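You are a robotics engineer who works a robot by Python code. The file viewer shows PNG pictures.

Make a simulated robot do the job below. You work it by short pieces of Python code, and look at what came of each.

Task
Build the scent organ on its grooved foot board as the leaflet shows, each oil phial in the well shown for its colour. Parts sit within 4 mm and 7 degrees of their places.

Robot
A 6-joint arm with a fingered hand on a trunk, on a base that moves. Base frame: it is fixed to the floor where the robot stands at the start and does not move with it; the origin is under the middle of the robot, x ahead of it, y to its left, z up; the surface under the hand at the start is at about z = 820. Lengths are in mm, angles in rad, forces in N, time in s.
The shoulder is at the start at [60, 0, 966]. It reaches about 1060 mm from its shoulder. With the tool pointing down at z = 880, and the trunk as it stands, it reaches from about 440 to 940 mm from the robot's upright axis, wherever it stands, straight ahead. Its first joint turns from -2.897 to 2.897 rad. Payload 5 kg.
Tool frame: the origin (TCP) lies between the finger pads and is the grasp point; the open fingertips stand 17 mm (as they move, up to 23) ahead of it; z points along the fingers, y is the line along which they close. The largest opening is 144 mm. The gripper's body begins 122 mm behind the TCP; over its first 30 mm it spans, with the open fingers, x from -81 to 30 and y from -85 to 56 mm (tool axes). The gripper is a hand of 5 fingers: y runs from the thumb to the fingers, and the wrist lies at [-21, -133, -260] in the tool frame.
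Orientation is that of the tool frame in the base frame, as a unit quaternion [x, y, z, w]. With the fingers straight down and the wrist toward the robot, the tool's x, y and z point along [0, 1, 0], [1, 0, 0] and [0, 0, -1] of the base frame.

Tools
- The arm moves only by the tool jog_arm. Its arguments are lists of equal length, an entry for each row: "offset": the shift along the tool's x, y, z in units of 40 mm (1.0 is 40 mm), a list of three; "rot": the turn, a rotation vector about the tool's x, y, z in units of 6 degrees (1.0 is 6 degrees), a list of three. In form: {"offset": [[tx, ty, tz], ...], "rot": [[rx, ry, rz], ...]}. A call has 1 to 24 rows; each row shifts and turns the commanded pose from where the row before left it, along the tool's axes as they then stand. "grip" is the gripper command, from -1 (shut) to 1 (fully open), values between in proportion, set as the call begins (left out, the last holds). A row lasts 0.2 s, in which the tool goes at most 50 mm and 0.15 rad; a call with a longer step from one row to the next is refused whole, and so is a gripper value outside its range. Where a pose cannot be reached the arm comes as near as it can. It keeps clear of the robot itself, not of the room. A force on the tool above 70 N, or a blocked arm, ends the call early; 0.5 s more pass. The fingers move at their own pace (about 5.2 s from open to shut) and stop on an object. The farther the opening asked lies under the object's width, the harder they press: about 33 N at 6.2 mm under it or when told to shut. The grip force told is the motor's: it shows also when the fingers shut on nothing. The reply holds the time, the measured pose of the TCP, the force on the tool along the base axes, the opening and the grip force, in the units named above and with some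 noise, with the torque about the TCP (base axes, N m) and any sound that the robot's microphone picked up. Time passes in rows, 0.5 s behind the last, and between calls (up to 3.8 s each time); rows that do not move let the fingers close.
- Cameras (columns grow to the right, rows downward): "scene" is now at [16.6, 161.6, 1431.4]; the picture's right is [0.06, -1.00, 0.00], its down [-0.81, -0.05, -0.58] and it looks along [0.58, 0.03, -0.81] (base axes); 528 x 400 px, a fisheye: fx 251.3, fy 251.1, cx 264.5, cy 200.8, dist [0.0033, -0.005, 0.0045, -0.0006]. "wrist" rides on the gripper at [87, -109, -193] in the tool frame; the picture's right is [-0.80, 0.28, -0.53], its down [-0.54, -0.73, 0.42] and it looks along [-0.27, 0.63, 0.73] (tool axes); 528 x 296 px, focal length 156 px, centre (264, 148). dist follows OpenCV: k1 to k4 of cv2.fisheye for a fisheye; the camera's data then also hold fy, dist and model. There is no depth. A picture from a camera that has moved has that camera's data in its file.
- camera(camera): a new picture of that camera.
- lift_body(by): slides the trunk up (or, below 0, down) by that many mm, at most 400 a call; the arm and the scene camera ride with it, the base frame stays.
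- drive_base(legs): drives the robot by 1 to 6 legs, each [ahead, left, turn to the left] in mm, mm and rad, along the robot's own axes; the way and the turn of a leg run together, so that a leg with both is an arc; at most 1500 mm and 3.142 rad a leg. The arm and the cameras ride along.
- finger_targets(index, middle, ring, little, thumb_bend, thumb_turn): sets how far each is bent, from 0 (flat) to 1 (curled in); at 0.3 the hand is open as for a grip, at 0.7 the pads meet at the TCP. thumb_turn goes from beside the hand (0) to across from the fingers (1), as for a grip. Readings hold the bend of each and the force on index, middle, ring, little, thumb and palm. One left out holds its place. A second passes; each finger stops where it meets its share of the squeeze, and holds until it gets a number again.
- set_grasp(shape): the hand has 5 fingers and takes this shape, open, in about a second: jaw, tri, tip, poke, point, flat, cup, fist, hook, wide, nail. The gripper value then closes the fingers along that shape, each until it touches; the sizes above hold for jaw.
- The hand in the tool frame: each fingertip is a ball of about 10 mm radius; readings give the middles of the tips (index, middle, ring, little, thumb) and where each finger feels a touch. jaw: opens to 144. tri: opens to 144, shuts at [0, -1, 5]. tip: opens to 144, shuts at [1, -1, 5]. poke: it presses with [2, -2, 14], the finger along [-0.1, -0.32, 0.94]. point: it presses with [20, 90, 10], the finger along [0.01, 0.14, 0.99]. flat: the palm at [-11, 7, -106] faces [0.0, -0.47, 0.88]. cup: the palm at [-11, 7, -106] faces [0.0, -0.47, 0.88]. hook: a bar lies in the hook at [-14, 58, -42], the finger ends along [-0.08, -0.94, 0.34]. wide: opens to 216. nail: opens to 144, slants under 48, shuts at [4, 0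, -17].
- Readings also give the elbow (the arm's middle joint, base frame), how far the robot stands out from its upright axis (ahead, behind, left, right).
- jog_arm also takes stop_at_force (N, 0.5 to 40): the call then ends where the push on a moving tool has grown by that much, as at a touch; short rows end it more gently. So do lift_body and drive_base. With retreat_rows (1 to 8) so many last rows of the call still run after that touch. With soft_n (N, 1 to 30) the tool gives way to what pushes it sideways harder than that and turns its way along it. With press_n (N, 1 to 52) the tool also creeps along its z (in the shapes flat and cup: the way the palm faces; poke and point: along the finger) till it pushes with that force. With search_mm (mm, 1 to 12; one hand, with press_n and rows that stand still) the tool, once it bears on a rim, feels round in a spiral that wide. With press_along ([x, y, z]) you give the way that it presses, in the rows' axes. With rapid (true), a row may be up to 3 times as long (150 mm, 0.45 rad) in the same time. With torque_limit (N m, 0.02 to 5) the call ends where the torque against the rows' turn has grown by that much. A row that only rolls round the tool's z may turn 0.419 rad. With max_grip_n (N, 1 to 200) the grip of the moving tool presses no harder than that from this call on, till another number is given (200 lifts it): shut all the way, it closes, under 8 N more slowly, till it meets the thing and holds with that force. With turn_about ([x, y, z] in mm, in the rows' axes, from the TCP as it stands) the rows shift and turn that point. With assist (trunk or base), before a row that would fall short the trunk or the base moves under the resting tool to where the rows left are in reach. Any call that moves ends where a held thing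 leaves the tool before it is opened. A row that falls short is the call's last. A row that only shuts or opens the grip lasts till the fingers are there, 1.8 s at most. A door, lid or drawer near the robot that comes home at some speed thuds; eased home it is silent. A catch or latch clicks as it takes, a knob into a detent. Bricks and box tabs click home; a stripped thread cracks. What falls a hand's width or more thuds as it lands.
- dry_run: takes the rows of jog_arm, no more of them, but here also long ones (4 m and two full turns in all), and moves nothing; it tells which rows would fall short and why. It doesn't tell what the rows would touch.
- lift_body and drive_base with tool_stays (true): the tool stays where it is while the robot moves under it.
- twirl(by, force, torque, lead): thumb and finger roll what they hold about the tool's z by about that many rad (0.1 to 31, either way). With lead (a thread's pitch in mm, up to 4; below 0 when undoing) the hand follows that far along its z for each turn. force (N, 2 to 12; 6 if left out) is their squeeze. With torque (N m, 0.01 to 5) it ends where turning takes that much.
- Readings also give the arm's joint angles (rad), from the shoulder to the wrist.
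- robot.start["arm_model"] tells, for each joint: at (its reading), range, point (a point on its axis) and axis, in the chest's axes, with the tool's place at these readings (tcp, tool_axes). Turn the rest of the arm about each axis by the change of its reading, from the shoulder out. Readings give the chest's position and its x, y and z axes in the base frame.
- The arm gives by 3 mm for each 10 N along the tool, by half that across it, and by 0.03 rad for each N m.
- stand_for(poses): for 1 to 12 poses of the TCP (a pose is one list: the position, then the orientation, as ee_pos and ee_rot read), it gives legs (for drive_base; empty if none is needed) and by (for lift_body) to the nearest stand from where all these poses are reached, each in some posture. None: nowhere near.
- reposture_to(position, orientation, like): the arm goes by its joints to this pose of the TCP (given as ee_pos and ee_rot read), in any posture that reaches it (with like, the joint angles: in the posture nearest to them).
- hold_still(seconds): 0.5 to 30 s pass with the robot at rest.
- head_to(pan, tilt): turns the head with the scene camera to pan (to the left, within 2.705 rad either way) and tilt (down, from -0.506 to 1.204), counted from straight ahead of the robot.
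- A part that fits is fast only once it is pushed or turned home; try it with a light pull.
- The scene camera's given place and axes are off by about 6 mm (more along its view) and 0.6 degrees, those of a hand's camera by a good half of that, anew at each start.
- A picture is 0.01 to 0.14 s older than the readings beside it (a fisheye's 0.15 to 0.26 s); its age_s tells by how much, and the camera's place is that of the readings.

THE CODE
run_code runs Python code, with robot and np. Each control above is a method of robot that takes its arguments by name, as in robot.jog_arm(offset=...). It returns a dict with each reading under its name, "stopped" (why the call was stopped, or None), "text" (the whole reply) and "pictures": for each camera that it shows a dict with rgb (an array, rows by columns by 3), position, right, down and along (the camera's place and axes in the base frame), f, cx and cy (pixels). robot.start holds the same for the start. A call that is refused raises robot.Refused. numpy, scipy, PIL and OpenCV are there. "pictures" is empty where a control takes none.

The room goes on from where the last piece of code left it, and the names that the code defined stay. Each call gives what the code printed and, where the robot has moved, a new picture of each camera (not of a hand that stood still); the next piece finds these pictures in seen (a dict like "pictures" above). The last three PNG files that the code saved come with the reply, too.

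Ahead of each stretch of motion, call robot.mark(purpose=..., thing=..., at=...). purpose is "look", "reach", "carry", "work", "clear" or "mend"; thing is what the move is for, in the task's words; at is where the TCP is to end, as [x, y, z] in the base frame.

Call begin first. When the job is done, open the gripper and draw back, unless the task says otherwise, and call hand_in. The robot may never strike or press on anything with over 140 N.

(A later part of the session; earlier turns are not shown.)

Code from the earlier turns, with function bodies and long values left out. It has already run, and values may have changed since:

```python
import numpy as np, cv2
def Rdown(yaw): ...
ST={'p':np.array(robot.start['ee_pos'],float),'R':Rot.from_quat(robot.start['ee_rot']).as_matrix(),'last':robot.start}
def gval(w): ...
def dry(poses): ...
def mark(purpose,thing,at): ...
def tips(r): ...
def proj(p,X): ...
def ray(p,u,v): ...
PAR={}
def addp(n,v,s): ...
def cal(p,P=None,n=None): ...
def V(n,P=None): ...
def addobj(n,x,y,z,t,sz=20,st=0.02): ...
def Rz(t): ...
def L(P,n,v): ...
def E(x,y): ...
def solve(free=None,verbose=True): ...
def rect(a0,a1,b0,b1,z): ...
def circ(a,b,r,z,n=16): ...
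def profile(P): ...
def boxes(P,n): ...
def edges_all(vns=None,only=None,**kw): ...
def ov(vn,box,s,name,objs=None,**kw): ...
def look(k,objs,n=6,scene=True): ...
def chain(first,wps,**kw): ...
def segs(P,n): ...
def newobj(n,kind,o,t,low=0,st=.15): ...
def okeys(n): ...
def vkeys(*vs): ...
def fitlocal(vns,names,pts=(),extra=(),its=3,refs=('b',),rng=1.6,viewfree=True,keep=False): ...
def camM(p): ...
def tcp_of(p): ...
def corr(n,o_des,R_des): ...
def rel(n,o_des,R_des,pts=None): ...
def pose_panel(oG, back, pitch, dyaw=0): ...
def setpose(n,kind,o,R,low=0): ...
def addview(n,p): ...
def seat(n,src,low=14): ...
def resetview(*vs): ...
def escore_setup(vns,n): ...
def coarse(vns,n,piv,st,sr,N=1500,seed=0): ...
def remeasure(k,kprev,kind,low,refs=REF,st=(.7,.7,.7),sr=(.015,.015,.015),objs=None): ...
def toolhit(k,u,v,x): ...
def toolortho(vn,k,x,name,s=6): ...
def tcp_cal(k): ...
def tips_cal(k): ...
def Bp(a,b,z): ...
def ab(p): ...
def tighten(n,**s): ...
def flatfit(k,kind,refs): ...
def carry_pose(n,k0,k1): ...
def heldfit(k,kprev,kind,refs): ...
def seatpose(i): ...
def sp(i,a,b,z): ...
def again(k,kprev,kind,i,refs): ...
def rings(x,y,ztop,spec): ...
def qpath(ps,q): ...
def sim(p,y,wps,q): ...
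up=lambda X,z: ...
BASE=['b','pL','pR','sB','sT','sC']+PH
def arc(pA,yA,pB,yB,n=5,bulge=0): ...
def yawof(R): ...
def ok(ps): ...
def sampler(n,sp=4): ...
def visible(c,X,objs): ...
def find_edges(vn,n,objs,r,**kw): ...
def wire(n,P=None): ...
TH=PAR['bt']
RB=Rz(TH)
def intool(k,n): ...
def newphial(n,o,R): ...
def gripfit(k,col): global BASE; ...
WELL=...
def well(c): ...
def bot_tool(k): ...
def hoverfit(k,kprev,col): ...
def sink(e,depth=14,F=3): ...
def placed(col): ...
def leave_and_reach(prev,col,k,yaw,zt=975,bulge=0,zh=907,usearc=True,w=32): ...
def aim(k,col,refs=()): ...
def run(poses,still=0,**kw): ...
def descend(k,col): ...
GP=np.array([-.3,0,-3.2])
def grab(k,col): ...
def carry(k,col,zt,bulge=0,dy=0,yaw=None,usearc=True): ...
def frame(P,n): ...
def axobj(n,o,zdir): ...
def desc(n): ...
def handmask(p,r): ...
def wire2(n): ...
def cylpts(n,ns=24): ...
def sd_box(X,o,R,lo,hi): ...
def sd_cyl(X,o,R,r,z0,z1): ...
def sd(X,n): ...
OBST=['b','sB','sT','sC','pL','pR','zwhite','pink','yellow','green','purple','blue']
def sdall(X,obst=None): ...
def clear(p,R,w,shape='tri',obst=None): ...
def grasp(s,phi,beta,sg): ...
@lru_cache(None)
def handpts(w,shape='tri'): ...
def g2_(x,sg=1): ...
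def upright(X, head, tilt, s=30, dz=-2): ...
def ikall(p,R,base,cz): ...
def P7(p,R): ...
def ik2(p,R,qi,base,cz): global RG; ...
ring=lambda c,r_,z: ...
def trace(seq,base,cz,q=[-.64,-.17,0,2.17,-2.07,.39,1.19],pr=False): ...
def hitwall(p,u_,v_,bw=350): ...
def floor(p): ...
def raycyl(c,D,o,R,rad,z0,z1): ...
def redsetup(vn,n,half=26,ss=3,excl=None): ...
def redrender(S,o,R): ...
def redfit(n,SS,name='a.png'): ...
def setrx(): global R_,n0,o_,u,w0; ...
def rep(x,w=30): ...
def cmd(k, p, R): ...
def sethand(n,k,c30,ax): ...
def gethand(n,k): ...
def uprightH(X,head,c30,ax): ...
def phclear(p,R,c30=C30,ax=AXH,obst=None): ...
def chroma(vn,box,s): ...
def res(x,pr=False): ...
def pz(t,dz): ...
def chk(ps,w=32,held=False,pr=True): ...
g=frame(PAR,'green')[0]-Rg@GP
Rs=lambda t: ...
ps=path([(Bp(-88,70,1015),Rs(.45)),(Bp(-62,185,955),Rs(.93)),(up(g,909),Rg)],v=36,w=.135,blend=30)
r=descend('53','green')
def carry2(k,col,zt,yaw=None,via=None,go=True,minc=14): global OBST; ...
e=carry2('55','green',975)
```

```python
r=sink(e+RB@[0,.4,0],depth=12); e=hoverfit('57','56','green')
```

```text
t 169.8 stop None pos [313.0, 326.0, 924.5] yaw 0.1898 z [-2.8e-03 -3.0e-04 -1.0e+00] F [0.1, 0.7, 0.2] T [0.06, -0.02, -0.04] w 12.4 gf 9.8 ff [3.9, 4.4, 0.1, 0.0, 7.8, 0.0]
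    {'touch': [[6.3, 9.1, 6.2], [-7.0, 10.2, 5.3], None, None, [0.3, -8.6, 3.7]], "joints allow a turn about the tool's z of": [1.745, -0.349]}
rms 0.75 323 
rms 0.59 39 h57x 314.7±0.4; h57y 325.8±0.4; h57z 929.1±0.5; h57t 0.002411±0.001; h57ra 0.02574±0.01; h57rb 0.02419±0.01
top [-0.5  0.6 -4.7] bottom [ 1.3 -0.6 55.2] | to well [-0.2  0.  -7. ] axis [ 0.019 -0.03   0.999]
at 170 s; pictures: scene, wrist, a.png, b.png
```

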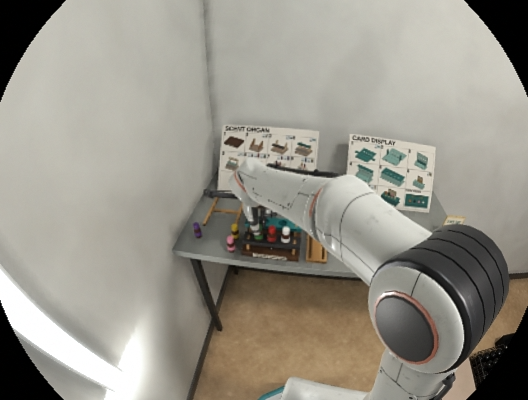

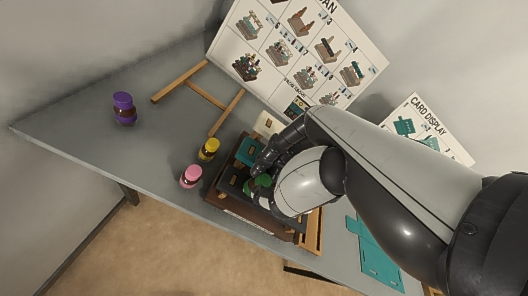

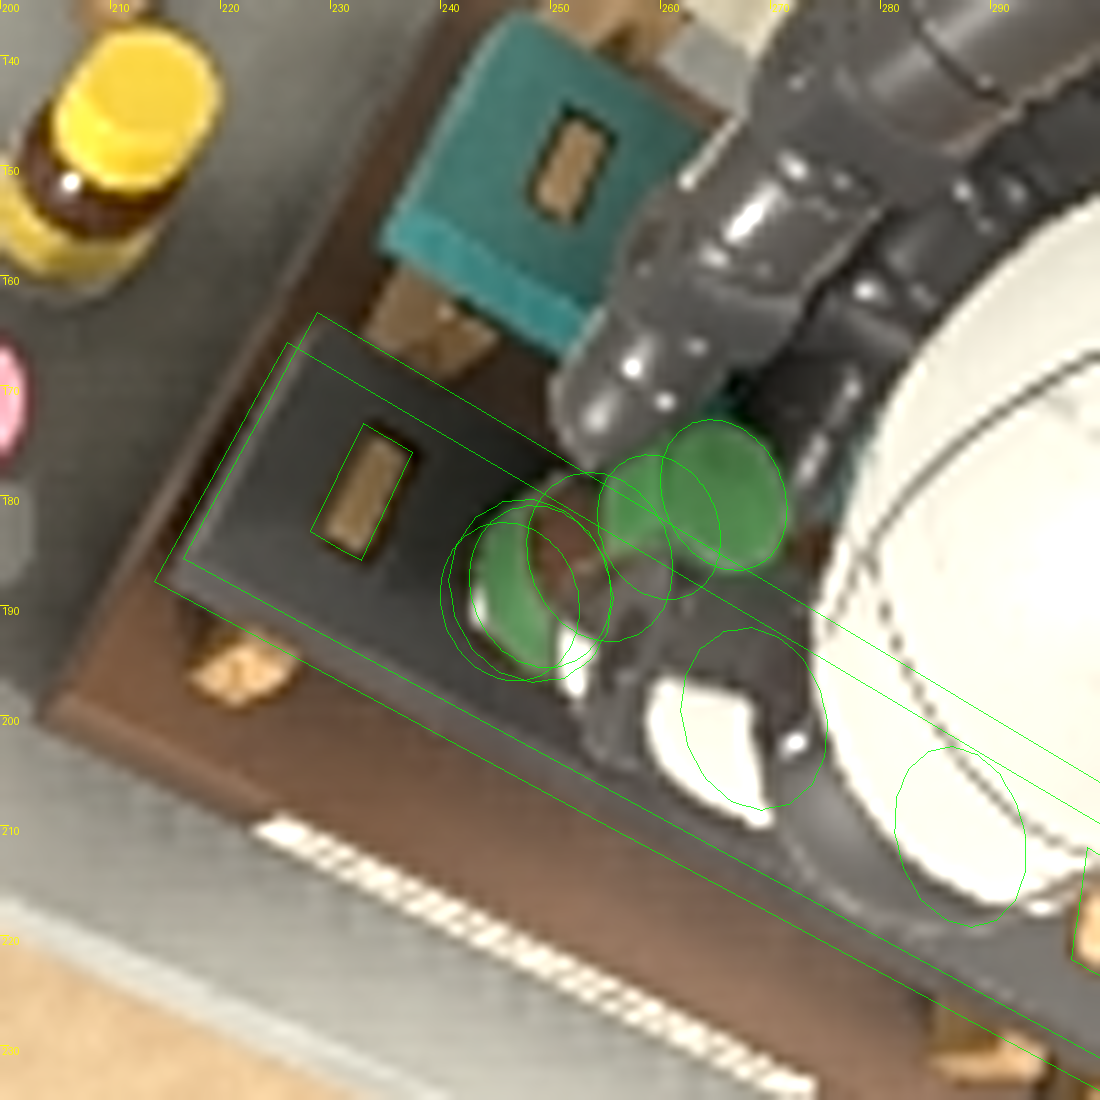

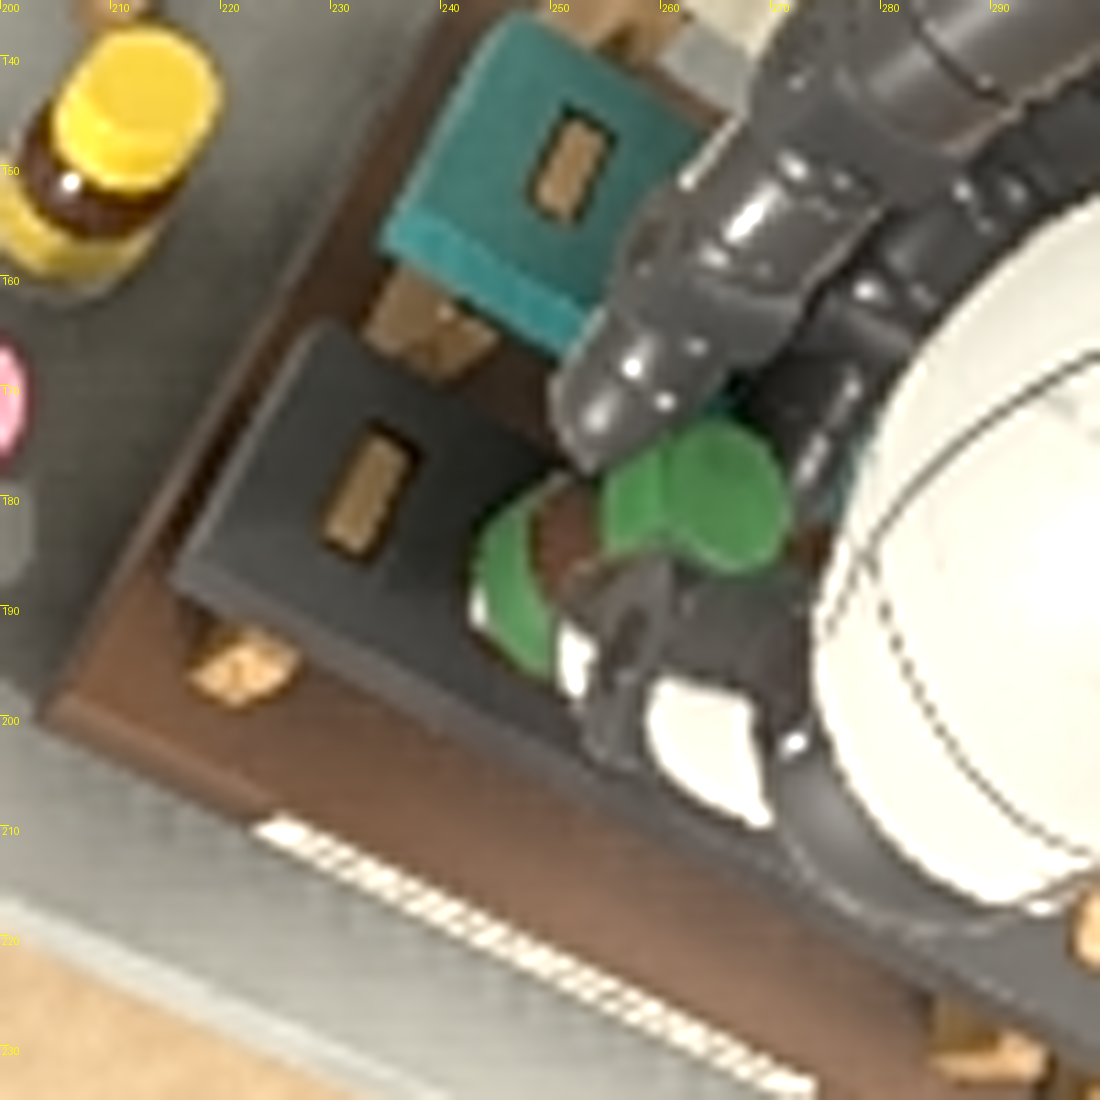

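```python
p0=ST['p'].copy(); r=run([(p0-[0,0,h],ST['R']) for h in(1.5,3)],stop_at_force=3)
setpose('zgreen','phial',well('green')+[0,0,51],np.eye(3)); OBST.append('zgreen')
for col,gone in(('pink',[]),('purple',['pink']),('blue',['pink','purple']),('yellow',['pink','purple','blue'])):
    out=[]
    for dy in np.arange(-1.2,1.3,.2):
        Rg=Rdown(TH+dy); g=frame(PAR,col)[0]-Rg@GP; ob=[n for n in OBST if n!=col and n not in gone]
        c=min((clear(g+[0,0,h],Rg,31,obst=ob)[:2] for h in(0,15,30,50,70)),key=lambda c:c[0]); out.append((round(float(dy),1),round(c[0]),c[1]))
    print(col,out)
```

```text
t 171.0 stop stopped in row 2: the force on the tool changed by as much as was asked; the commanded pose now lies on the row's line, as far along as the tool got pos [313.2, 326.5, 923.1] yaw 0.1898 z [ 0.  0. -1.] F [0.4, 1.4, 0.5] T [0.01, -0.02, 0.04] w 12.4 gf 10.2 ff [4.1, 4.3, 0.0, 0.0, 8.1, 0.0]
    {'touch': [[6.9, 8.4, 6.3], [-6.7, 9.9, 4.4], None, None, [-0.1, -7.7, 4.3]], "joints allow a turn about the tool's z of": [1.745, -0.349], 'stopped in row 2': "the force on the tool changed by as much as was asked; the commanded pose now lies on the row's line, as far along as the tool got"}
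pink [(-1.2, -6, 'sB'), (-1.0, -6, 'sB'), (-0.8, -4, 'sB'), (-0.6, -3, 'sT'), (-0.4, -3, 'sT'), (-0.2, 1, 'yellow'), (-0.0, 0, 'yellow'), (0.2, -4, 'yellow'), (0.4, -3, 'yellow'), (0.6, 2, 'yellow'), (0.8, 10, 'yellow'), (1.0, 9, 'sB'), (1.2, 3, 'sB')]
purple [(-1.2, -89, 'wall'), (-1.0, -94, 'wall'), (-0.8, -94, 'wall'), (-0.6, -88, 'wall'), (-0.4, -78, 'wall'), (-0.2, -62, 'wall'), (-0.0, -42, 'wall'), (0.2, -19, 'wall'), (0.4, 7, 'wall'), (0.6, 24, 'wall'), (0.8, 17, 'wall'), (1.0, 13, 'wall'), (1.2, 10, 'wall')]
blue [(-1.2, 41, 'table'), (-1.0, 41, 'table'), (-0.8, 41, 'table'), (-0.6, 41, 'table'), (-0.4, 41, 'table'), (-0.2, 41, 'table'), (-0.0, 41, 'table'), (0.2, 41, 'table'), (0.4, 41, 'table'), (0.6, 41, 'table'), (0.8, 41, 'table'), (1.0, 41, 'table'), (1.2, 41, 'table')]
yellow [(-1.2, -17, 'sT'), (-1.0, -17, 'sT'), (-0.8, -16, 'sT'), (-0.6, -12, 'sC'), (-0.4, -3, 'sC'), (-0.2, 6, 'sC'), (-0.0, 1, 'sC'), (0.2, -6, 'sC'), (0.4, -9, 'sC'), (0.6, -8, 'sC'), (0.8, -7, 'sC'), (1.0, -3, 'sC'), (1.2, -7, 'sT')]
at 171 s; pictures: scene, wrist
```

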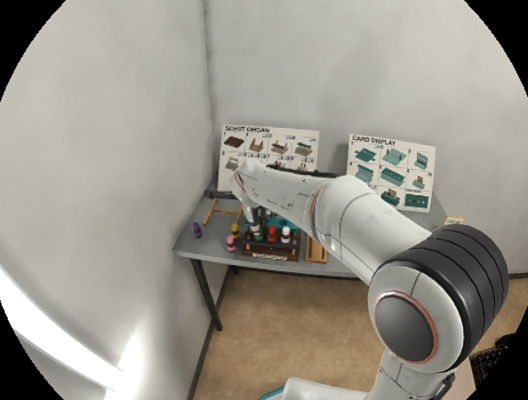

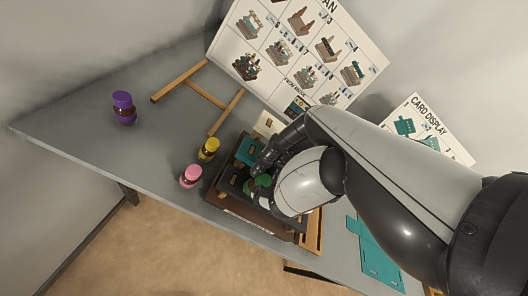

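```python
def reach2(prev,col,k,yaw,zt,zh=909,via=None,go=True,minc=10):
    p0=ST['p'].copy(); R0=ST['R'].copy(); Rg=Rdown(yaw); g=frame(PAR,col)[0]-Rg@GP
    mid=via(p0,R0,g,Rg) if via else [(up(p0,zt),R0),(up(g,zt-5),Rg)]
    ps=chain([(p0+[0,0,h],R0) for h in (6,18)],mid+[(up(g,zh),Rg)],v=40,w=.13,blend=24)
    hc=[clear(p_,R__,31) for p_,R__ in ps]
    for (p_,R__),h in zip(ps,hc): print(ab(p_).round(),round(yawof(R__)-TH,2),round(h[0]),h[1],'wall',round(h[2]['wall']))
    assert len(ps)<=23 and ok(ps+[(g,Rg)]) and min(h[0] for h in hc[2:])>=minc
    if not go: return
    mark('clear',prev+' oil phial',up(p0,zt)); r=run([],still=1,grip=gval(31)); placed(prev); assert r['width']>26
    mark('reach',col+' oil phial',g); r=run(ps,still=1); print(r['fingertips']); assert not r['stopped']
    look(k,BASE)
    return r
r=reach2('green','pink','58',TH+.9,972)
aim('58','pink',refs=['b','sB','sT','sC','yellow','purple','zgreen']); print([round(PAR[k],4) for k in vkeys('W58')], ab(frame(PAR,'pink')[0]))
```

```text
[-51.  44. 929.] 0.0 8 zgreen wall 186
[-51.  44. 941.] 0.0 10 zgreen wall 186
[-51.  44. 957.] 0.0 20 zgreen wall 186
[-52.  49. 972.] 0.05 32 zgreen wall 187
[-55.  62. 971.] 0.18 32 zgreen wall 189
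[-58.  75. 970.] 0.31 35 zgreen wall 193
[-60.  88. 970.] 0.44 43 zgreen wall 197
[-63. 101. 969.] 0.57 49 zgreen wall 196
[-66. 114. 968.] 0.7 55 zgreen wall 178
[-69. 127. 967.] 0.83 62 zgreen wall 162
[-70. 134. 948.] 0.9 56 pink wall 153
[-70. 134. 922.] 0.9 32 pink wall 153
[-70. 134. 909.] 0.9 21 pink wall 153
t 172.5 stop None pos [313.2, 326.4, 922.8] yaw 0.1898 z [-2.8e-03 -3.0e-04 -1.0e+00] F [0.4, -0.1, 0.1] T [-0.01, 0.04, -0.02] w 30.9 gf 0.0 ff [0.0, 0.1, 0.1, 0.0, 0.1, 0.1]
    {'mean force': [-0.24, 0.39, 0.53], "joints allow a turn about the tool's z of": [1.745, -0.349]}
t 175.6 stop None pos [278.6, 411.2, 911.4] yaw 1.0901 z [-0.0054  0.0034 -1.    ] F [-0.5, -0.3, -0.3] T [-0.03, 0.01, 0.03] w 30.8 gf 0.1 ff [0.0, 0.1, 0.1, 0.0, 0.0, 0.0]
    {"joints allow a turn about the tool's z of": [0.175, -1.571]}
[[11.0, 24.8, 5.9], [-11.5, 25.4, 4.3], [-35.5, -9.8, -78.7], [-52.0, -11.8, -88.2], [-0.2, -26.2, 4.4]]
rms 0.85 286 
rms 0.74 57 pinkx 277.5±0.2; pinky 412.2±0.2
[ 0.59185763 -1.67416102 31.17562943]
[np.float64(-1.5887), np.float64(-0.8392), np.float64(1.0326), np.float64(-0.0038), np.float64(0.0006), np.float64(0.0011)] [-70.  134.4 879.4]
at 176 s; pictures: scene, wrist, a.png
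```

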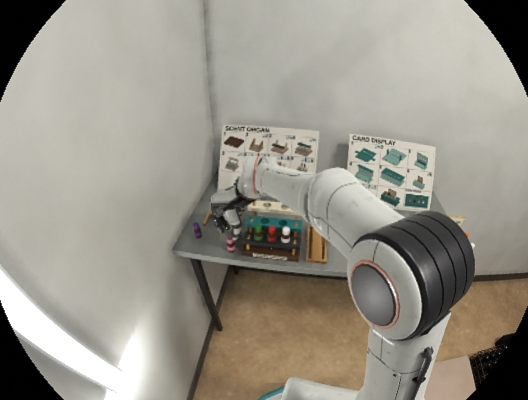

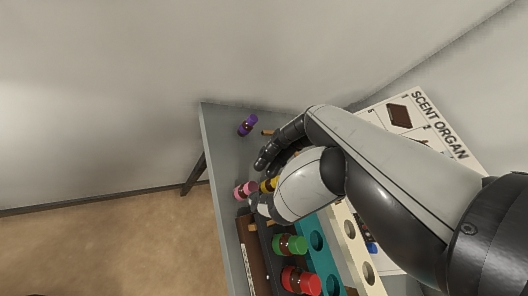

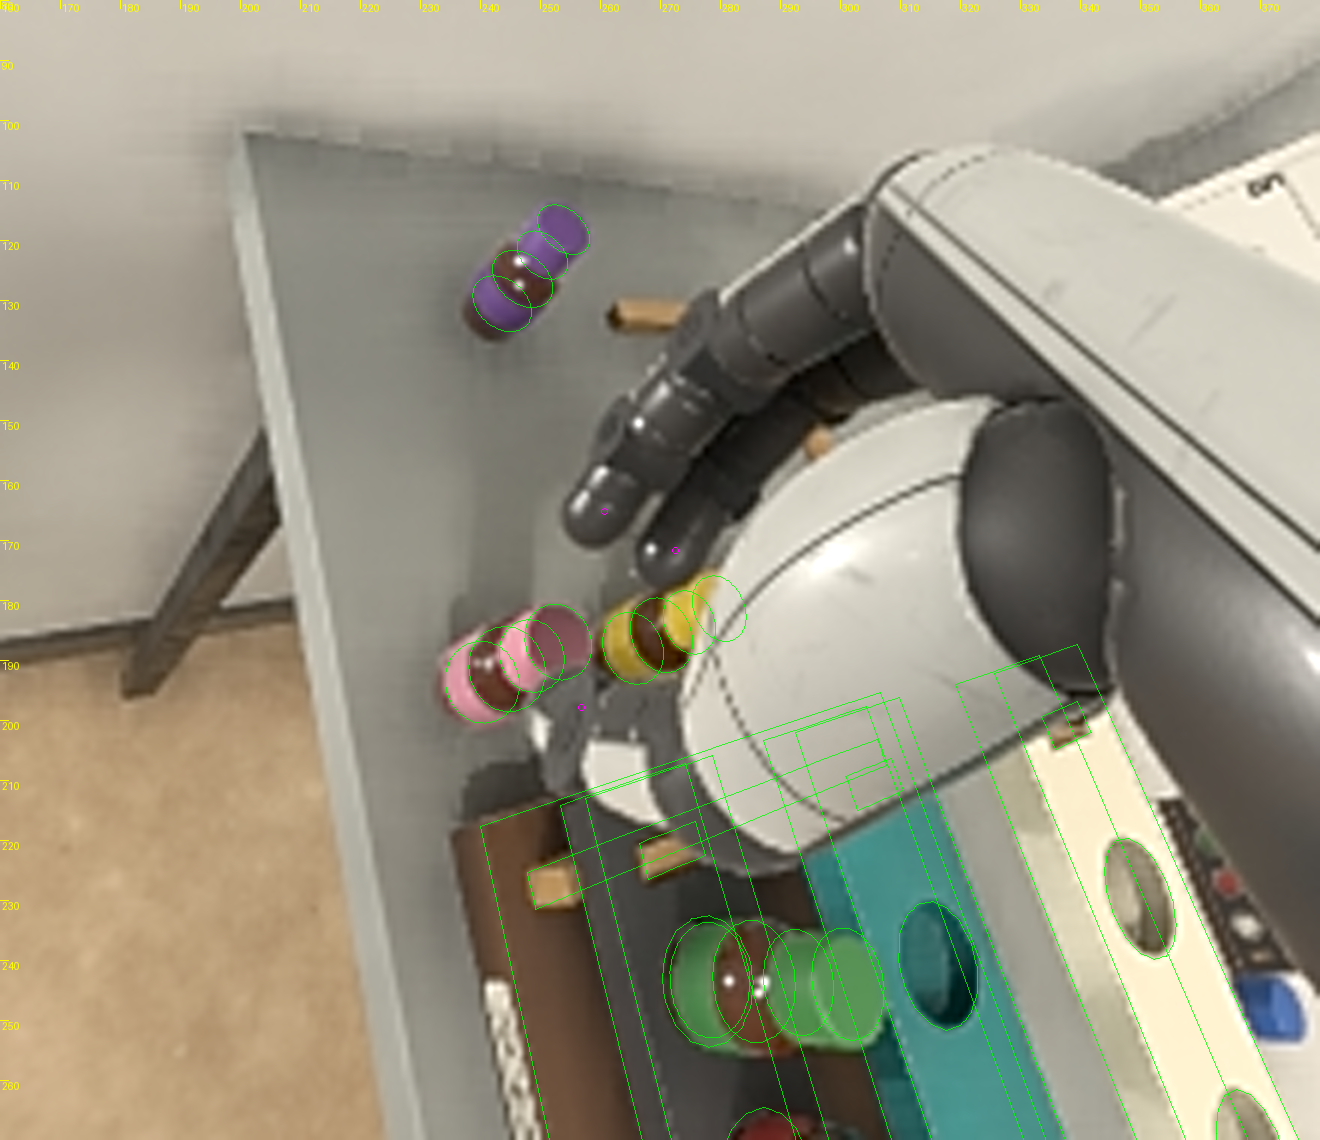

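```python
def grab(k,col):
    d=intool(k,col)-GP; d=d*(np.abs(d)>[1.3,1.6,2.5])
    r=run([(ST['p']+ST['R']@d,ST['R'])] if d.any() else [],still=4 if d.any() else 2,grip=-1,max_grip_n=10); print(r['fingertips'])
    gripfit(str(int(k)+1),col); ff=r['finger forces']; assert min(ff[0],ff[1],ff[4])>1.2 and r['width']>7
r=descend('58','pink')
assert not r['stopped'] and np.abs(intool('59','pink')-GP).max()<3.5
grab('59','pink')
```

```text
t 177.7 stop None pos [276.8, 410.8, 875.6] yaw 1.0901 z [-0.0054  0.0034 -1.    ] F [-0.6, 0.1, 0.9] T [0.01, 0.01, 0.02] w 30.8 gf 0.1 ff [0.0, 0.1, 0.0, 0.0, 0.0, 0.0]
    {"joints allow a turn about the tool's z of": [0.0, -1.571]}
rms 0.78 286 
[-0.6005653   0.34453219 -3.49444348]
t 179.6 stop None pos [276.8, 410.9, 875.6] yaw 1.0901 z [-0.0054  0.0034 -1.    ] F [-0.2, 0.3, 0.0] T [-0.01, 0.0, 0.0] w 12.1 gf 6.6 ff [3.5, 2.4, 0.0, 0.0, 5.9, 0.0]
    {'mean force': [-0.02, -0.12, -0.02], 'touch': [[6.0, 9.2, 6.2], [-7.9, 8.7, 4.8], None, None, [-1.6, -9.3, 4.3]], "joints allow a turn about the tool's z of": [0.0, -1.571]}
[[12.6, 14.3, 5.1], [-13.4, 17.2, 4.9], [-34.9, -8.5, -88.3], [-51.8, -9.0, -97.2], [0.1, -17.9, 4.1]]
rms 0.65 39 h60x 278.3±0.4; h60y 412.9±0.5; h60z 879.4±0.5; h60t -3.115e-08±0.001; h60ra 0.000762±0.01; h60rb 0.009124±0.01
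top [-1.   1.2 -3.5] bottom [-0.8  1.  56.5]
at 180 s; pictures: scene, wrist, a.png, c.png
```

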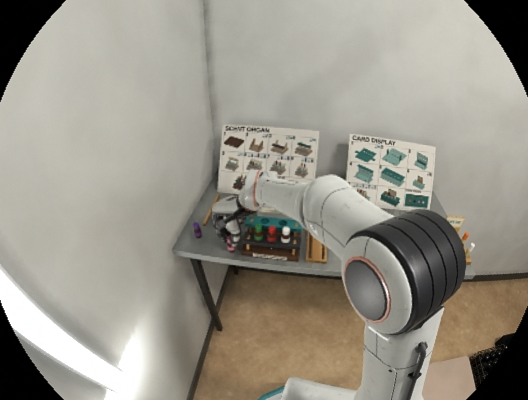

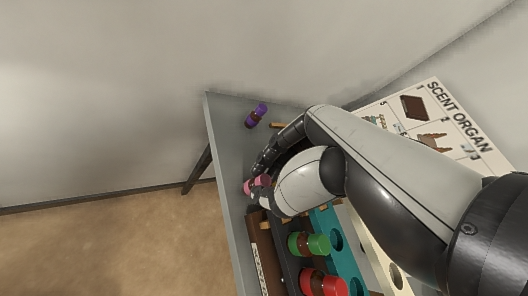

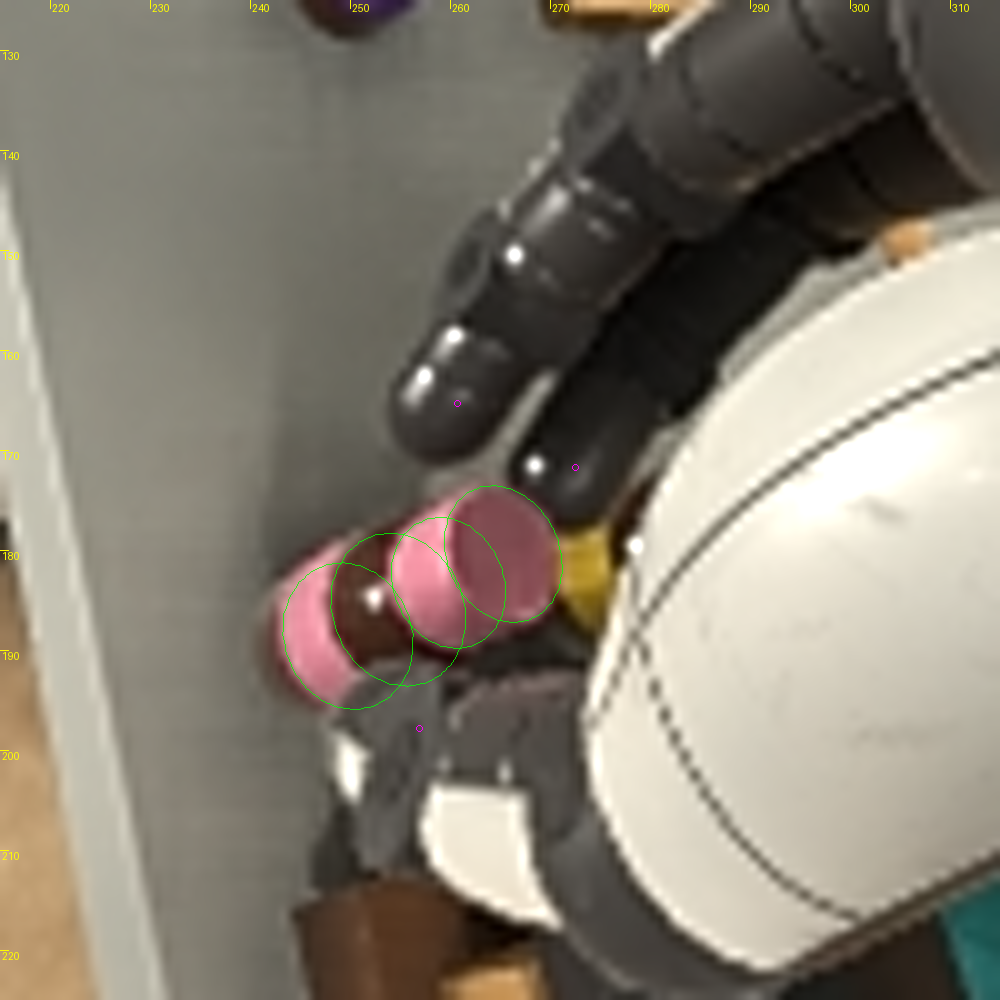

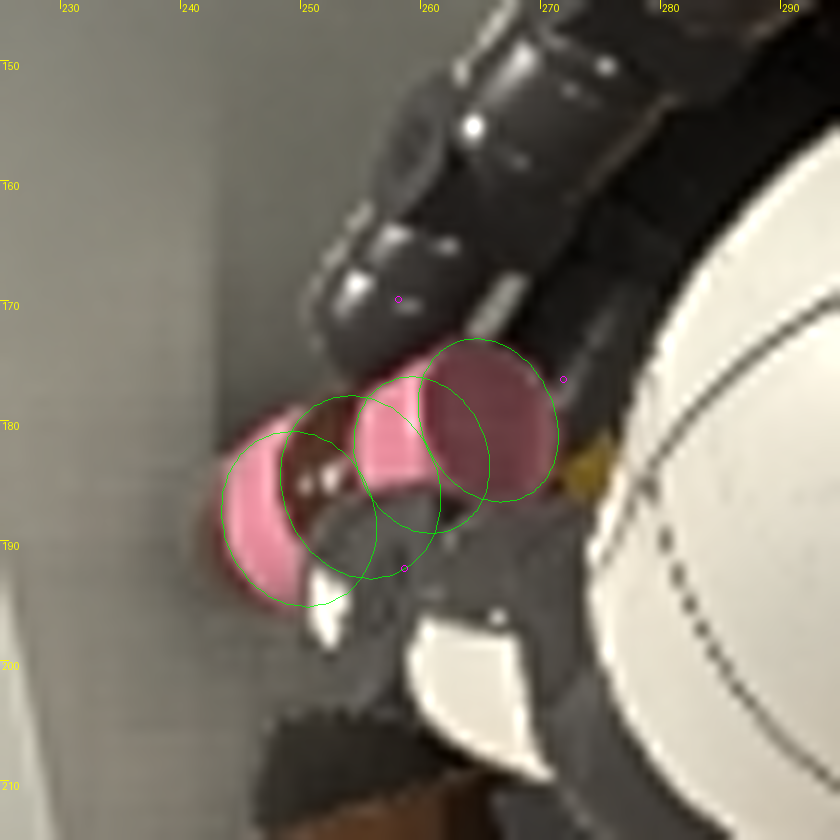

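```python
print({c:ab(well(c)).tolist() for c in WELL})
e=carry2('60','pink',1018,yaw=TH+.7,minc=8)
```

```text
{'green': [-50.6, 44.4, 876.1], 'red': [-50.8, 0.4, 876.1], 'white': [-50.9, -43.6, 876.2], 'purple': [-0.3, 30.2, 905.4], 'pink': [-0.5, -29.8, 905.4], 'yellow': [48.8, 29.1, 935.8], 'blue': [48.6, -30.9, 935.8]}
[-72. 133. 879.] 14 sB (-2, 'table')
[-72. 133. 889.] 18 sB (8, 'table')
[-72. 133. 901.] 24 yellow (21, 'table')
[-72. 133. 926.] 42 yellow (25, 'sB')
[-72. 133. 958.] 62 sT (39, 'sB')
[-72. 133. 990.] 82 zgreen (60, 'sT')
[ -69.  126. 1014.] 95 zgreen (70, 'zgreen')
[ -58.  101. 1018.] 85 zgreen (51, 'zgreen')
[ -45.   72. 1018.] 78 zgreen (34, 'zgreen')
[ -33.   43. 1018.] 76 sC (31, 'zgreen')
[ -20.   14. 1018.] 71 sC (36, 'zred')
[  -7.  -14. 1018.] 68 sC (35, 'sC')
[-1.000e+00 -2.900e+01  1.002e+03] 52 sC (20, 'sC')
[ -1. -29. 981.] 31 sC (14, 'sC')
[ -1. -29. 971.] 21 sC (5, 'sT')
t 183.2 stop None pos [377.1, 264.7, 971.7] yaw 0.8938 z [-0.0026 -0.0012 -1.    ] F [-0.1, -0.6, -0.3] T [-0.02, -0.02, 0.06] w 11.5 gf 6.7 ff [4.2, 2.6, 0.0, 0.0, 6.1, 0.0]
    {'touch': [[7.1, 8.4, 5.8], [-7.1, 11.1, 5.6], None, None, [-1.8, -8.1, 4.4]], "joints allow a turn about the tool's z of": [2.269, -1.396]}
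[[12.9, 14.7, 6.2], [-13.4, 17.2, 4.9], [-35.5, -5.9, -93.1], [-52.2, -7.5, -99.8], [-0.2, -16.4, 4.4]]
rms 0.88 582 
rms 0.7 39 h61x 379.8±0.5; h61y 265.3±0.3; h61z 973.7±0.5; h61t -0.1981±0.001; h61ra -0.002757±0.01; h61rb 0.003557±0.01
top [-0.7  1.4 -3.4] bottom [-0.7  1.4 56.6] | to well [3.  0.6 8.4] axis [0.004 0.001 1.   ]
at 183 s; pictures: scene, wrist, a.png, b.png
```

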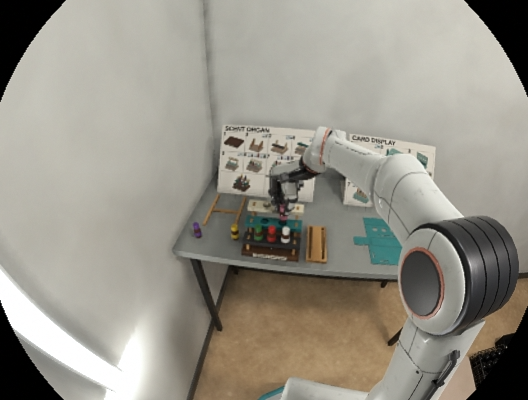

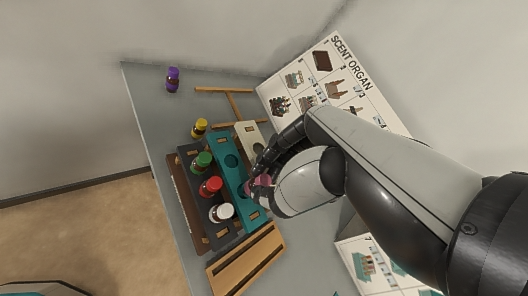

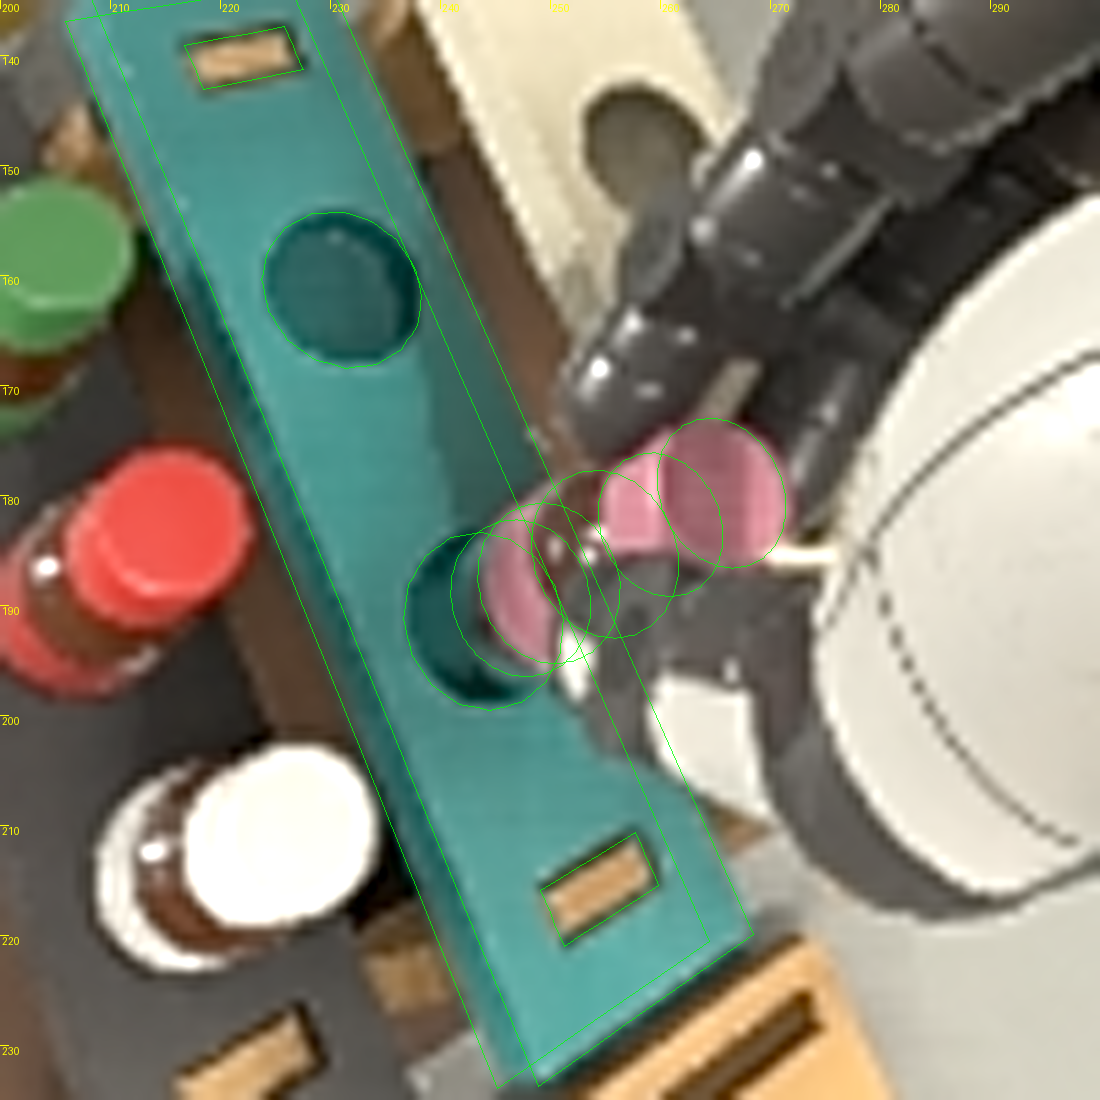

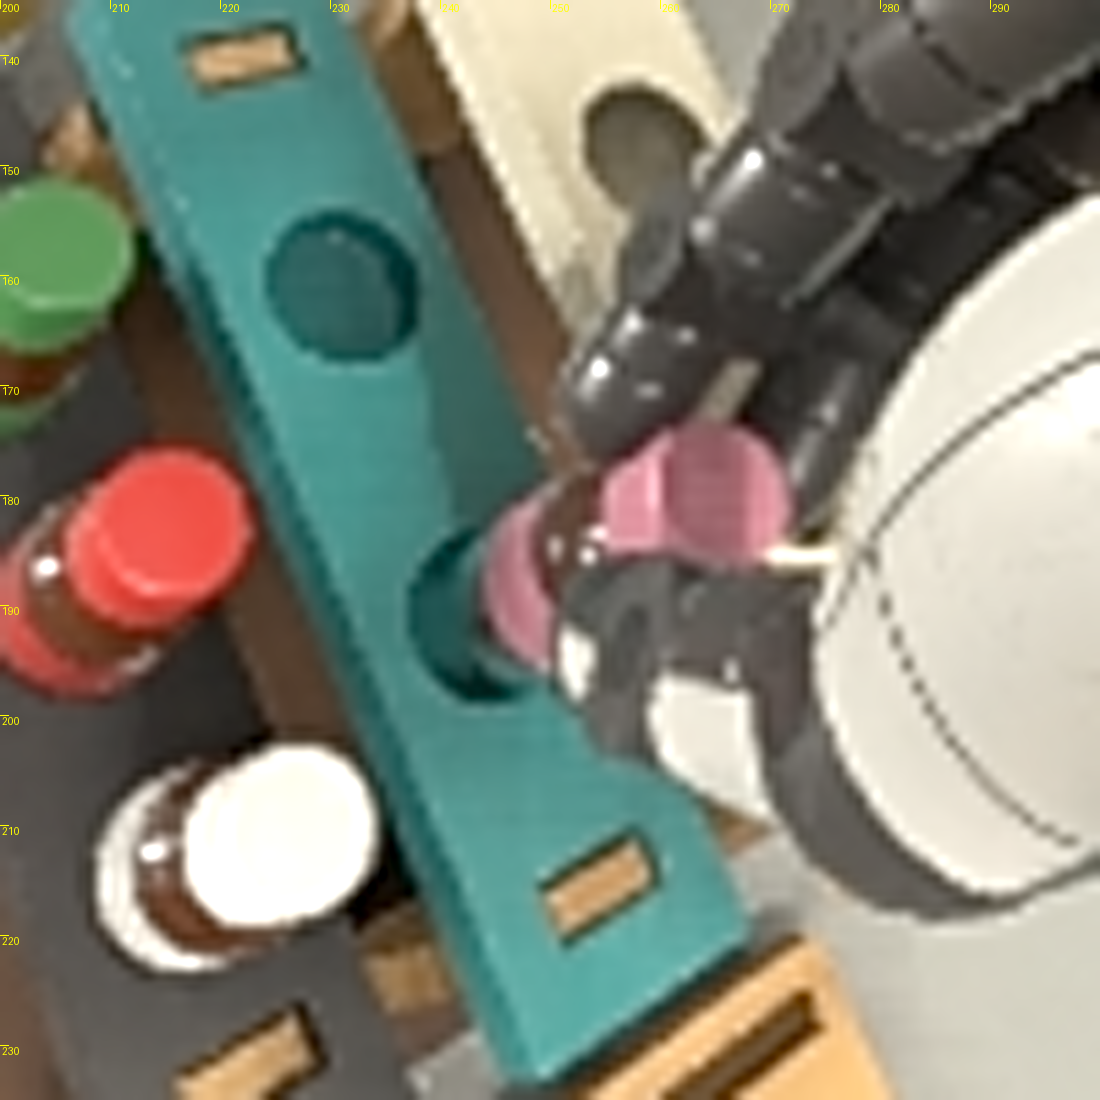

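```python
r=sink(e,depth=14); e=hoverfit('62','61','pink')
```

```text
t 185.7 stop stopped in row 9: the force on the tool changed by as much as was asked; the commanded pose now lies on the row's line, as far along as the tool got pos [375.7, 263.9, 951.8] yaw 0.8938 z [-1.9e-03  7.0e-04 -1.0e+00] F [-0.2, -0.3, 1.5] T [0.02, 0.03, 0.01] w 12.0 gf 8.4 ff [6.1, 4.0, 0.1, 0.0, 7.6, 0.0]
    {'touch': [[5.9, 7.5, 5.8], [-7.1, 10.3, 5.3], None, None, [-1.3, -9.1, 4.0]], "joints allow a turn about the tool's z of": [2.443, -1.571], 'stopped in row 9': "the force on the tool changed by as much as was asked; the commanded pose now lies on the row's line, as far along as the tool got"}
rms 0.89 595 
rms 0.53 38 h62x 377.6±0.5; h62y 264.1±0.3; h62z 955.6±0.5; h62t -0.1965±0.001; h62ra 0.0116±0.01; h62rb 0.01324±0.01
top [-1.4  1.1 -3.5] bottom [-0.4  1.5 56.5] | to well [ 0.5  0.9 -9.8] axis [ 0.008 -0.016  1.   ]
at 186 s; pictures: scene, wrist, a.png, b.png
```

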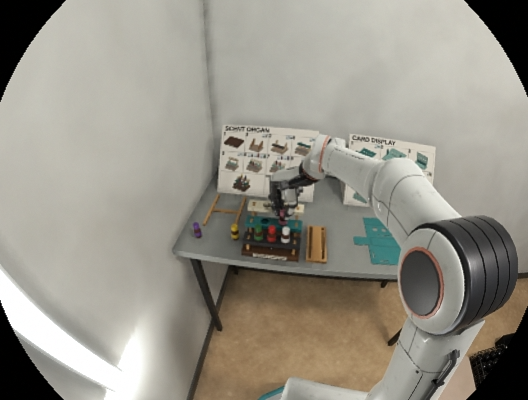

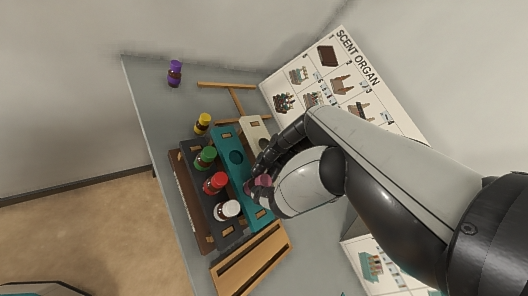

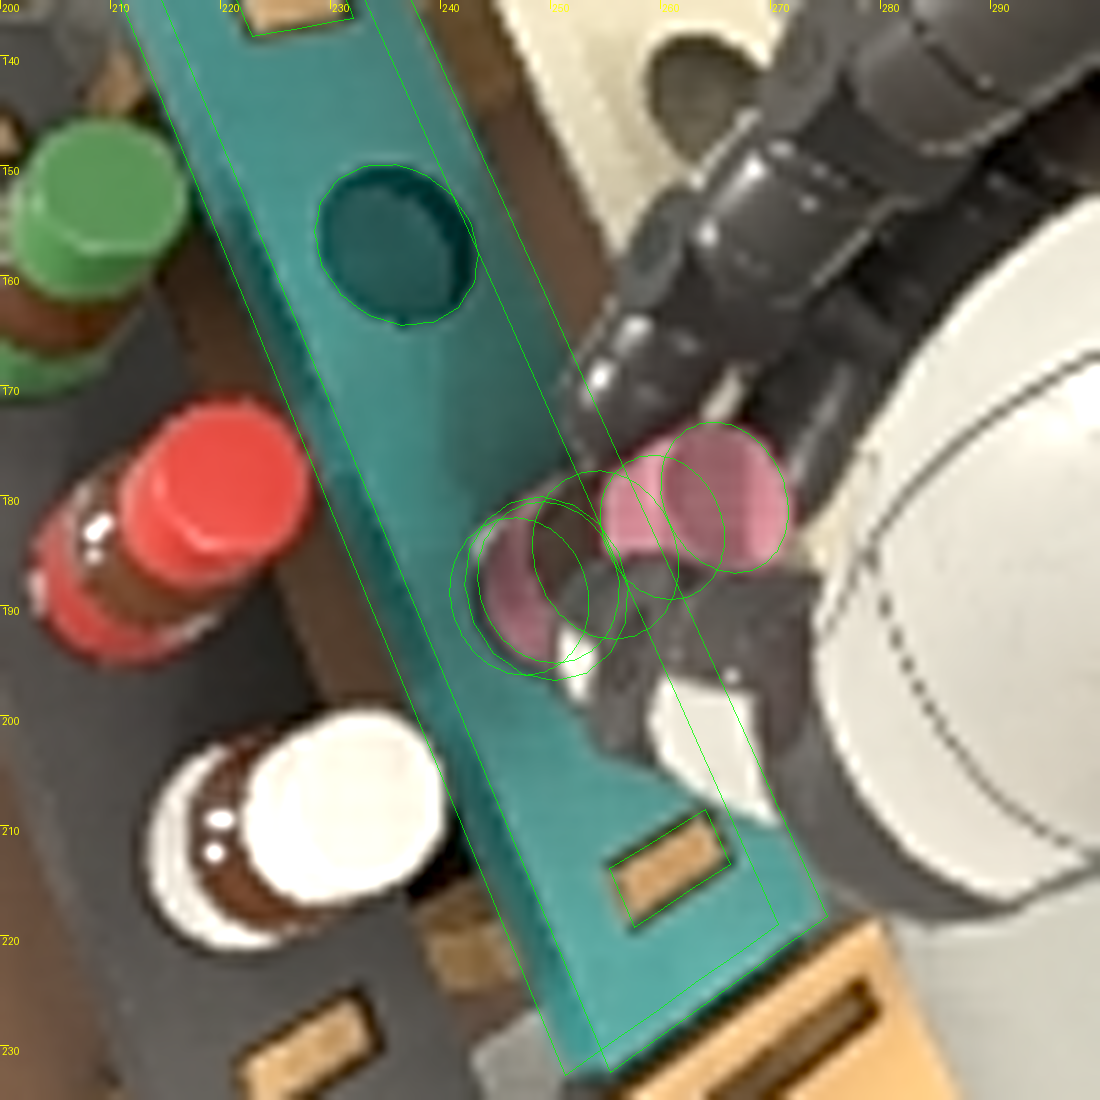

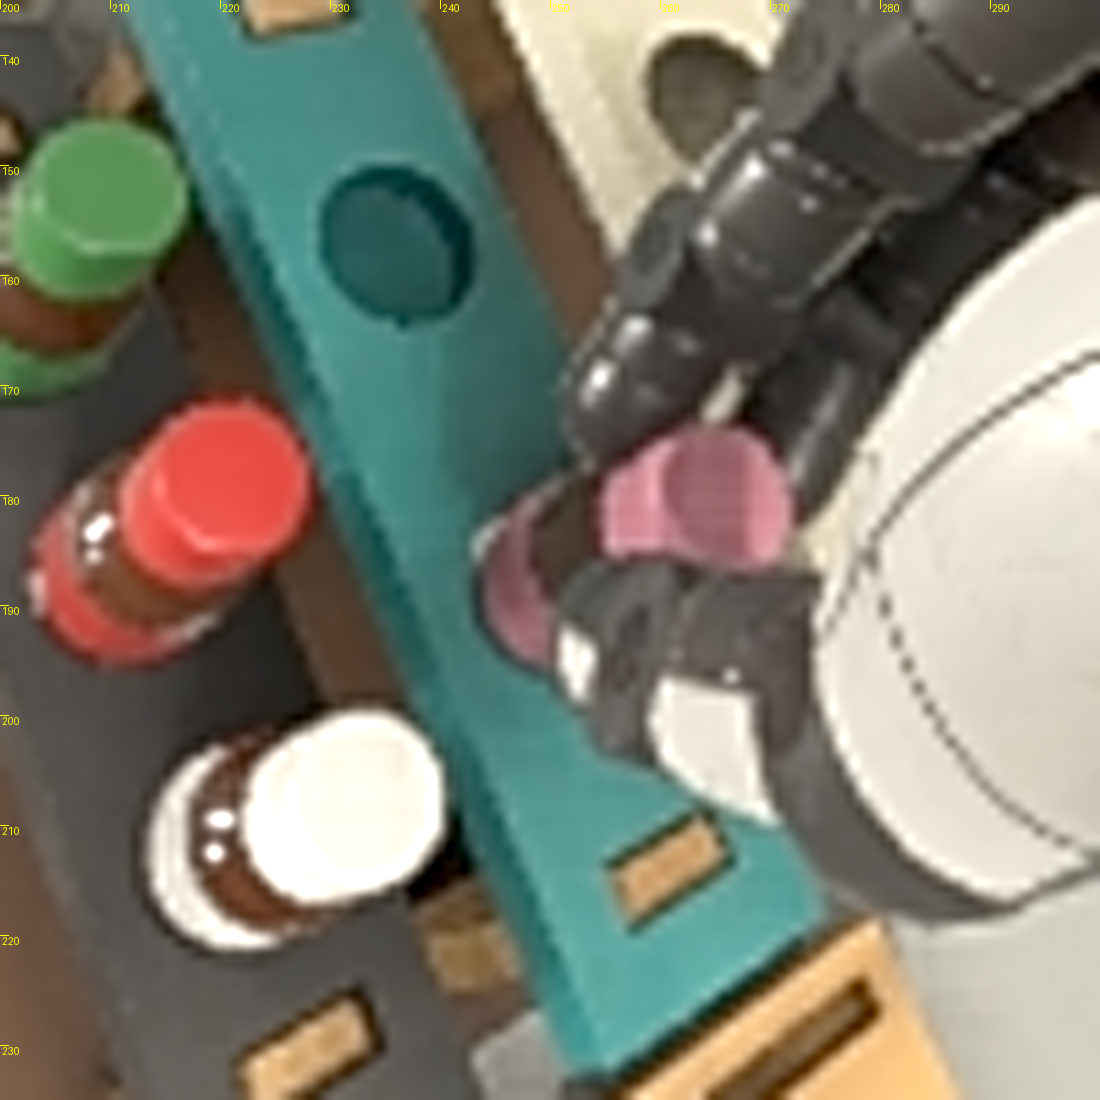

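```python
def reach2(prev,col,k,yaw,zt,zh=907,via=None,go=True,minc=10,w1=31):
    p0=ST['p'].copy(); R0=ST['R'].copy(); Rg=Rdown(yaw); g=frame(PAR,col)[0]-Rg@GP
    setpose('z'+prev,'phial',well(prev)+[0,0,51],np.eye(3))
    if 'z'+prev not in OBST: OBST.append('z'+prev)
    print('at release',{n:round(v,1) for n,v in clear(*tcp_cal(str(int(k)-1)),w1)[2].items() if v<20})
    mid=via(p0,R0,g,Rg) if via else [(up(p0,zt),R0),(up(g,zt-5),Rg)]
    ps=chain([(p0+[0,0,h],R0) for h in (6,18)],mid+[(up(g,zh),Rg)],v=40,w=.13,blend=24)
    hc=[clear(p_,R__,31) for p_,R__ in ps]
    for (p_,R__),h in zip(ps,hc): print(ab(p_).round().tolist(),round(yawof(R__)-TH,2),round(h[0]),h[1],'wall',round(h[2]['wall']))
    assert len(ps)<=23 and ok(ps+[(g,Rg)]) and min(h[0] for h in hc[2:])>=minc
    if not go: return
    mark('clear',prev+' oil phial',up(p0,zt)); r=run([],still=1,grip=gval(w1)); placed(prev); assert r['width']>24
    mark('reach',col+' oil phial',g); r=run(ps,still=1,grip=gval(31)); print(r['fingertips']); assert not r['stopped']
    look(k,BASE)
    return r
r=reach2('pink','purple','63',TH+.58,998,w1=27,via=lambda p0,R0,g,Rg:[(up(p0,998),R0),(Bp(-14,130,992),Rdown(TH+.62)),(up(g,955),Rg)])
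aim('63','purple',refs=['b','sB','sT','sC','yellow','zgreen']); print([round(PAR[k],4) for k in vkeys('W63')], ab(frame(PAR,'purple')[0]))
```

```text
at release {'sC': 1.5, 'zwhite': 19.0, 'zpink': 5.6}
[-2.0, -30.0, 958.0] 0.7 7 sC wall 322
[-2.0, -30.0, 970.0] 0.7 9 zpink wall 322
[-2.0, -30.0, 985.0] 0.7 19 zpink wall 322
[-3.0, -13.0, 997.0] 0.7 30 zpink wall 305
[-6.0, 25.0, 996.0] 0.68 41 zpink wall 268
[-9.0, 62.0, 994.0] 0.66 44 sC wall 232
[-12.0, 100.0, 993.0] 0.64 45 sC wall 195
[-15.0, 137.0, 990.0] 0.62 60 sC wall 158
[-18.0, 173.0, 981.0] 0.61 85 sC wall 122
[-21.0, 210.0, 971.0] 0.6 83 purple wall 86
[-24.0, 246.0, 962.0] 0.59 50 wall wall 50
[-26.0, 270.0, 943.0] 0.58 26 wall wall 26
[-26.0, 272.0, 920.0] 0.58 24 wall wall 24
[-26.0, 272.0, 907.0] 0.58 19 purple wall 24
t 187.2 stop None pos [374.8, 263.3, 952.1] yaw 0.8938 z [-7.0e-04 -1.9e-03 -1.0e+00] F [-0.1, -0.4, 0.8] T [0.04, -0.04, -0.02] w 25.8 gf 0.0 ff [0.1, 1.0, 0.0, 0.1, 0.1, 0.0]
    {'mean force': [-0.12, 0.09, 0.38], 'touch': [None, [-17.6, 24.2, 14.9], None, None, None], "joints allow a turn about the tool's z of": [2.443, -1.571]}
t 190.7 stop None pos [294.2, 557.5, 909.2] yaw 0.7626 z [-1.8e-03  8.0e-04 -1.0e+00] F [1.0, 0.4, -0.3] T [-0.01, -0.01, 0.03] w 29.5 gf 0.0 ff [0.0, 0.0, 0.0, 0.0, 0.1, 0.0]
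    {"joints allow a turn about the tool's z of": [1.047, -1.047]}
[[12.1, 25.8, 6.3], [-12.2, 25.2, 5.5], [-35.4, -10.6, -78.9], [-50.5, -11.5, -88.2], [-0.1, -27.2, 4.3]]
rms 0.73 184 
rms 0.7 51 purplex 294.8±0.2; purpley 555.7±0.2
[-1.49435794 -1.13474905 30.19464697]
[np.float64(0.1603), np.float64(-0.2691), np.float64(0.1777), np.float64(0.0016), np.float64(0.0022), np.float64(0.0012)] [-26.  272.1 879.4]
at 191 s; pictures: scene, wrist, a.png
```

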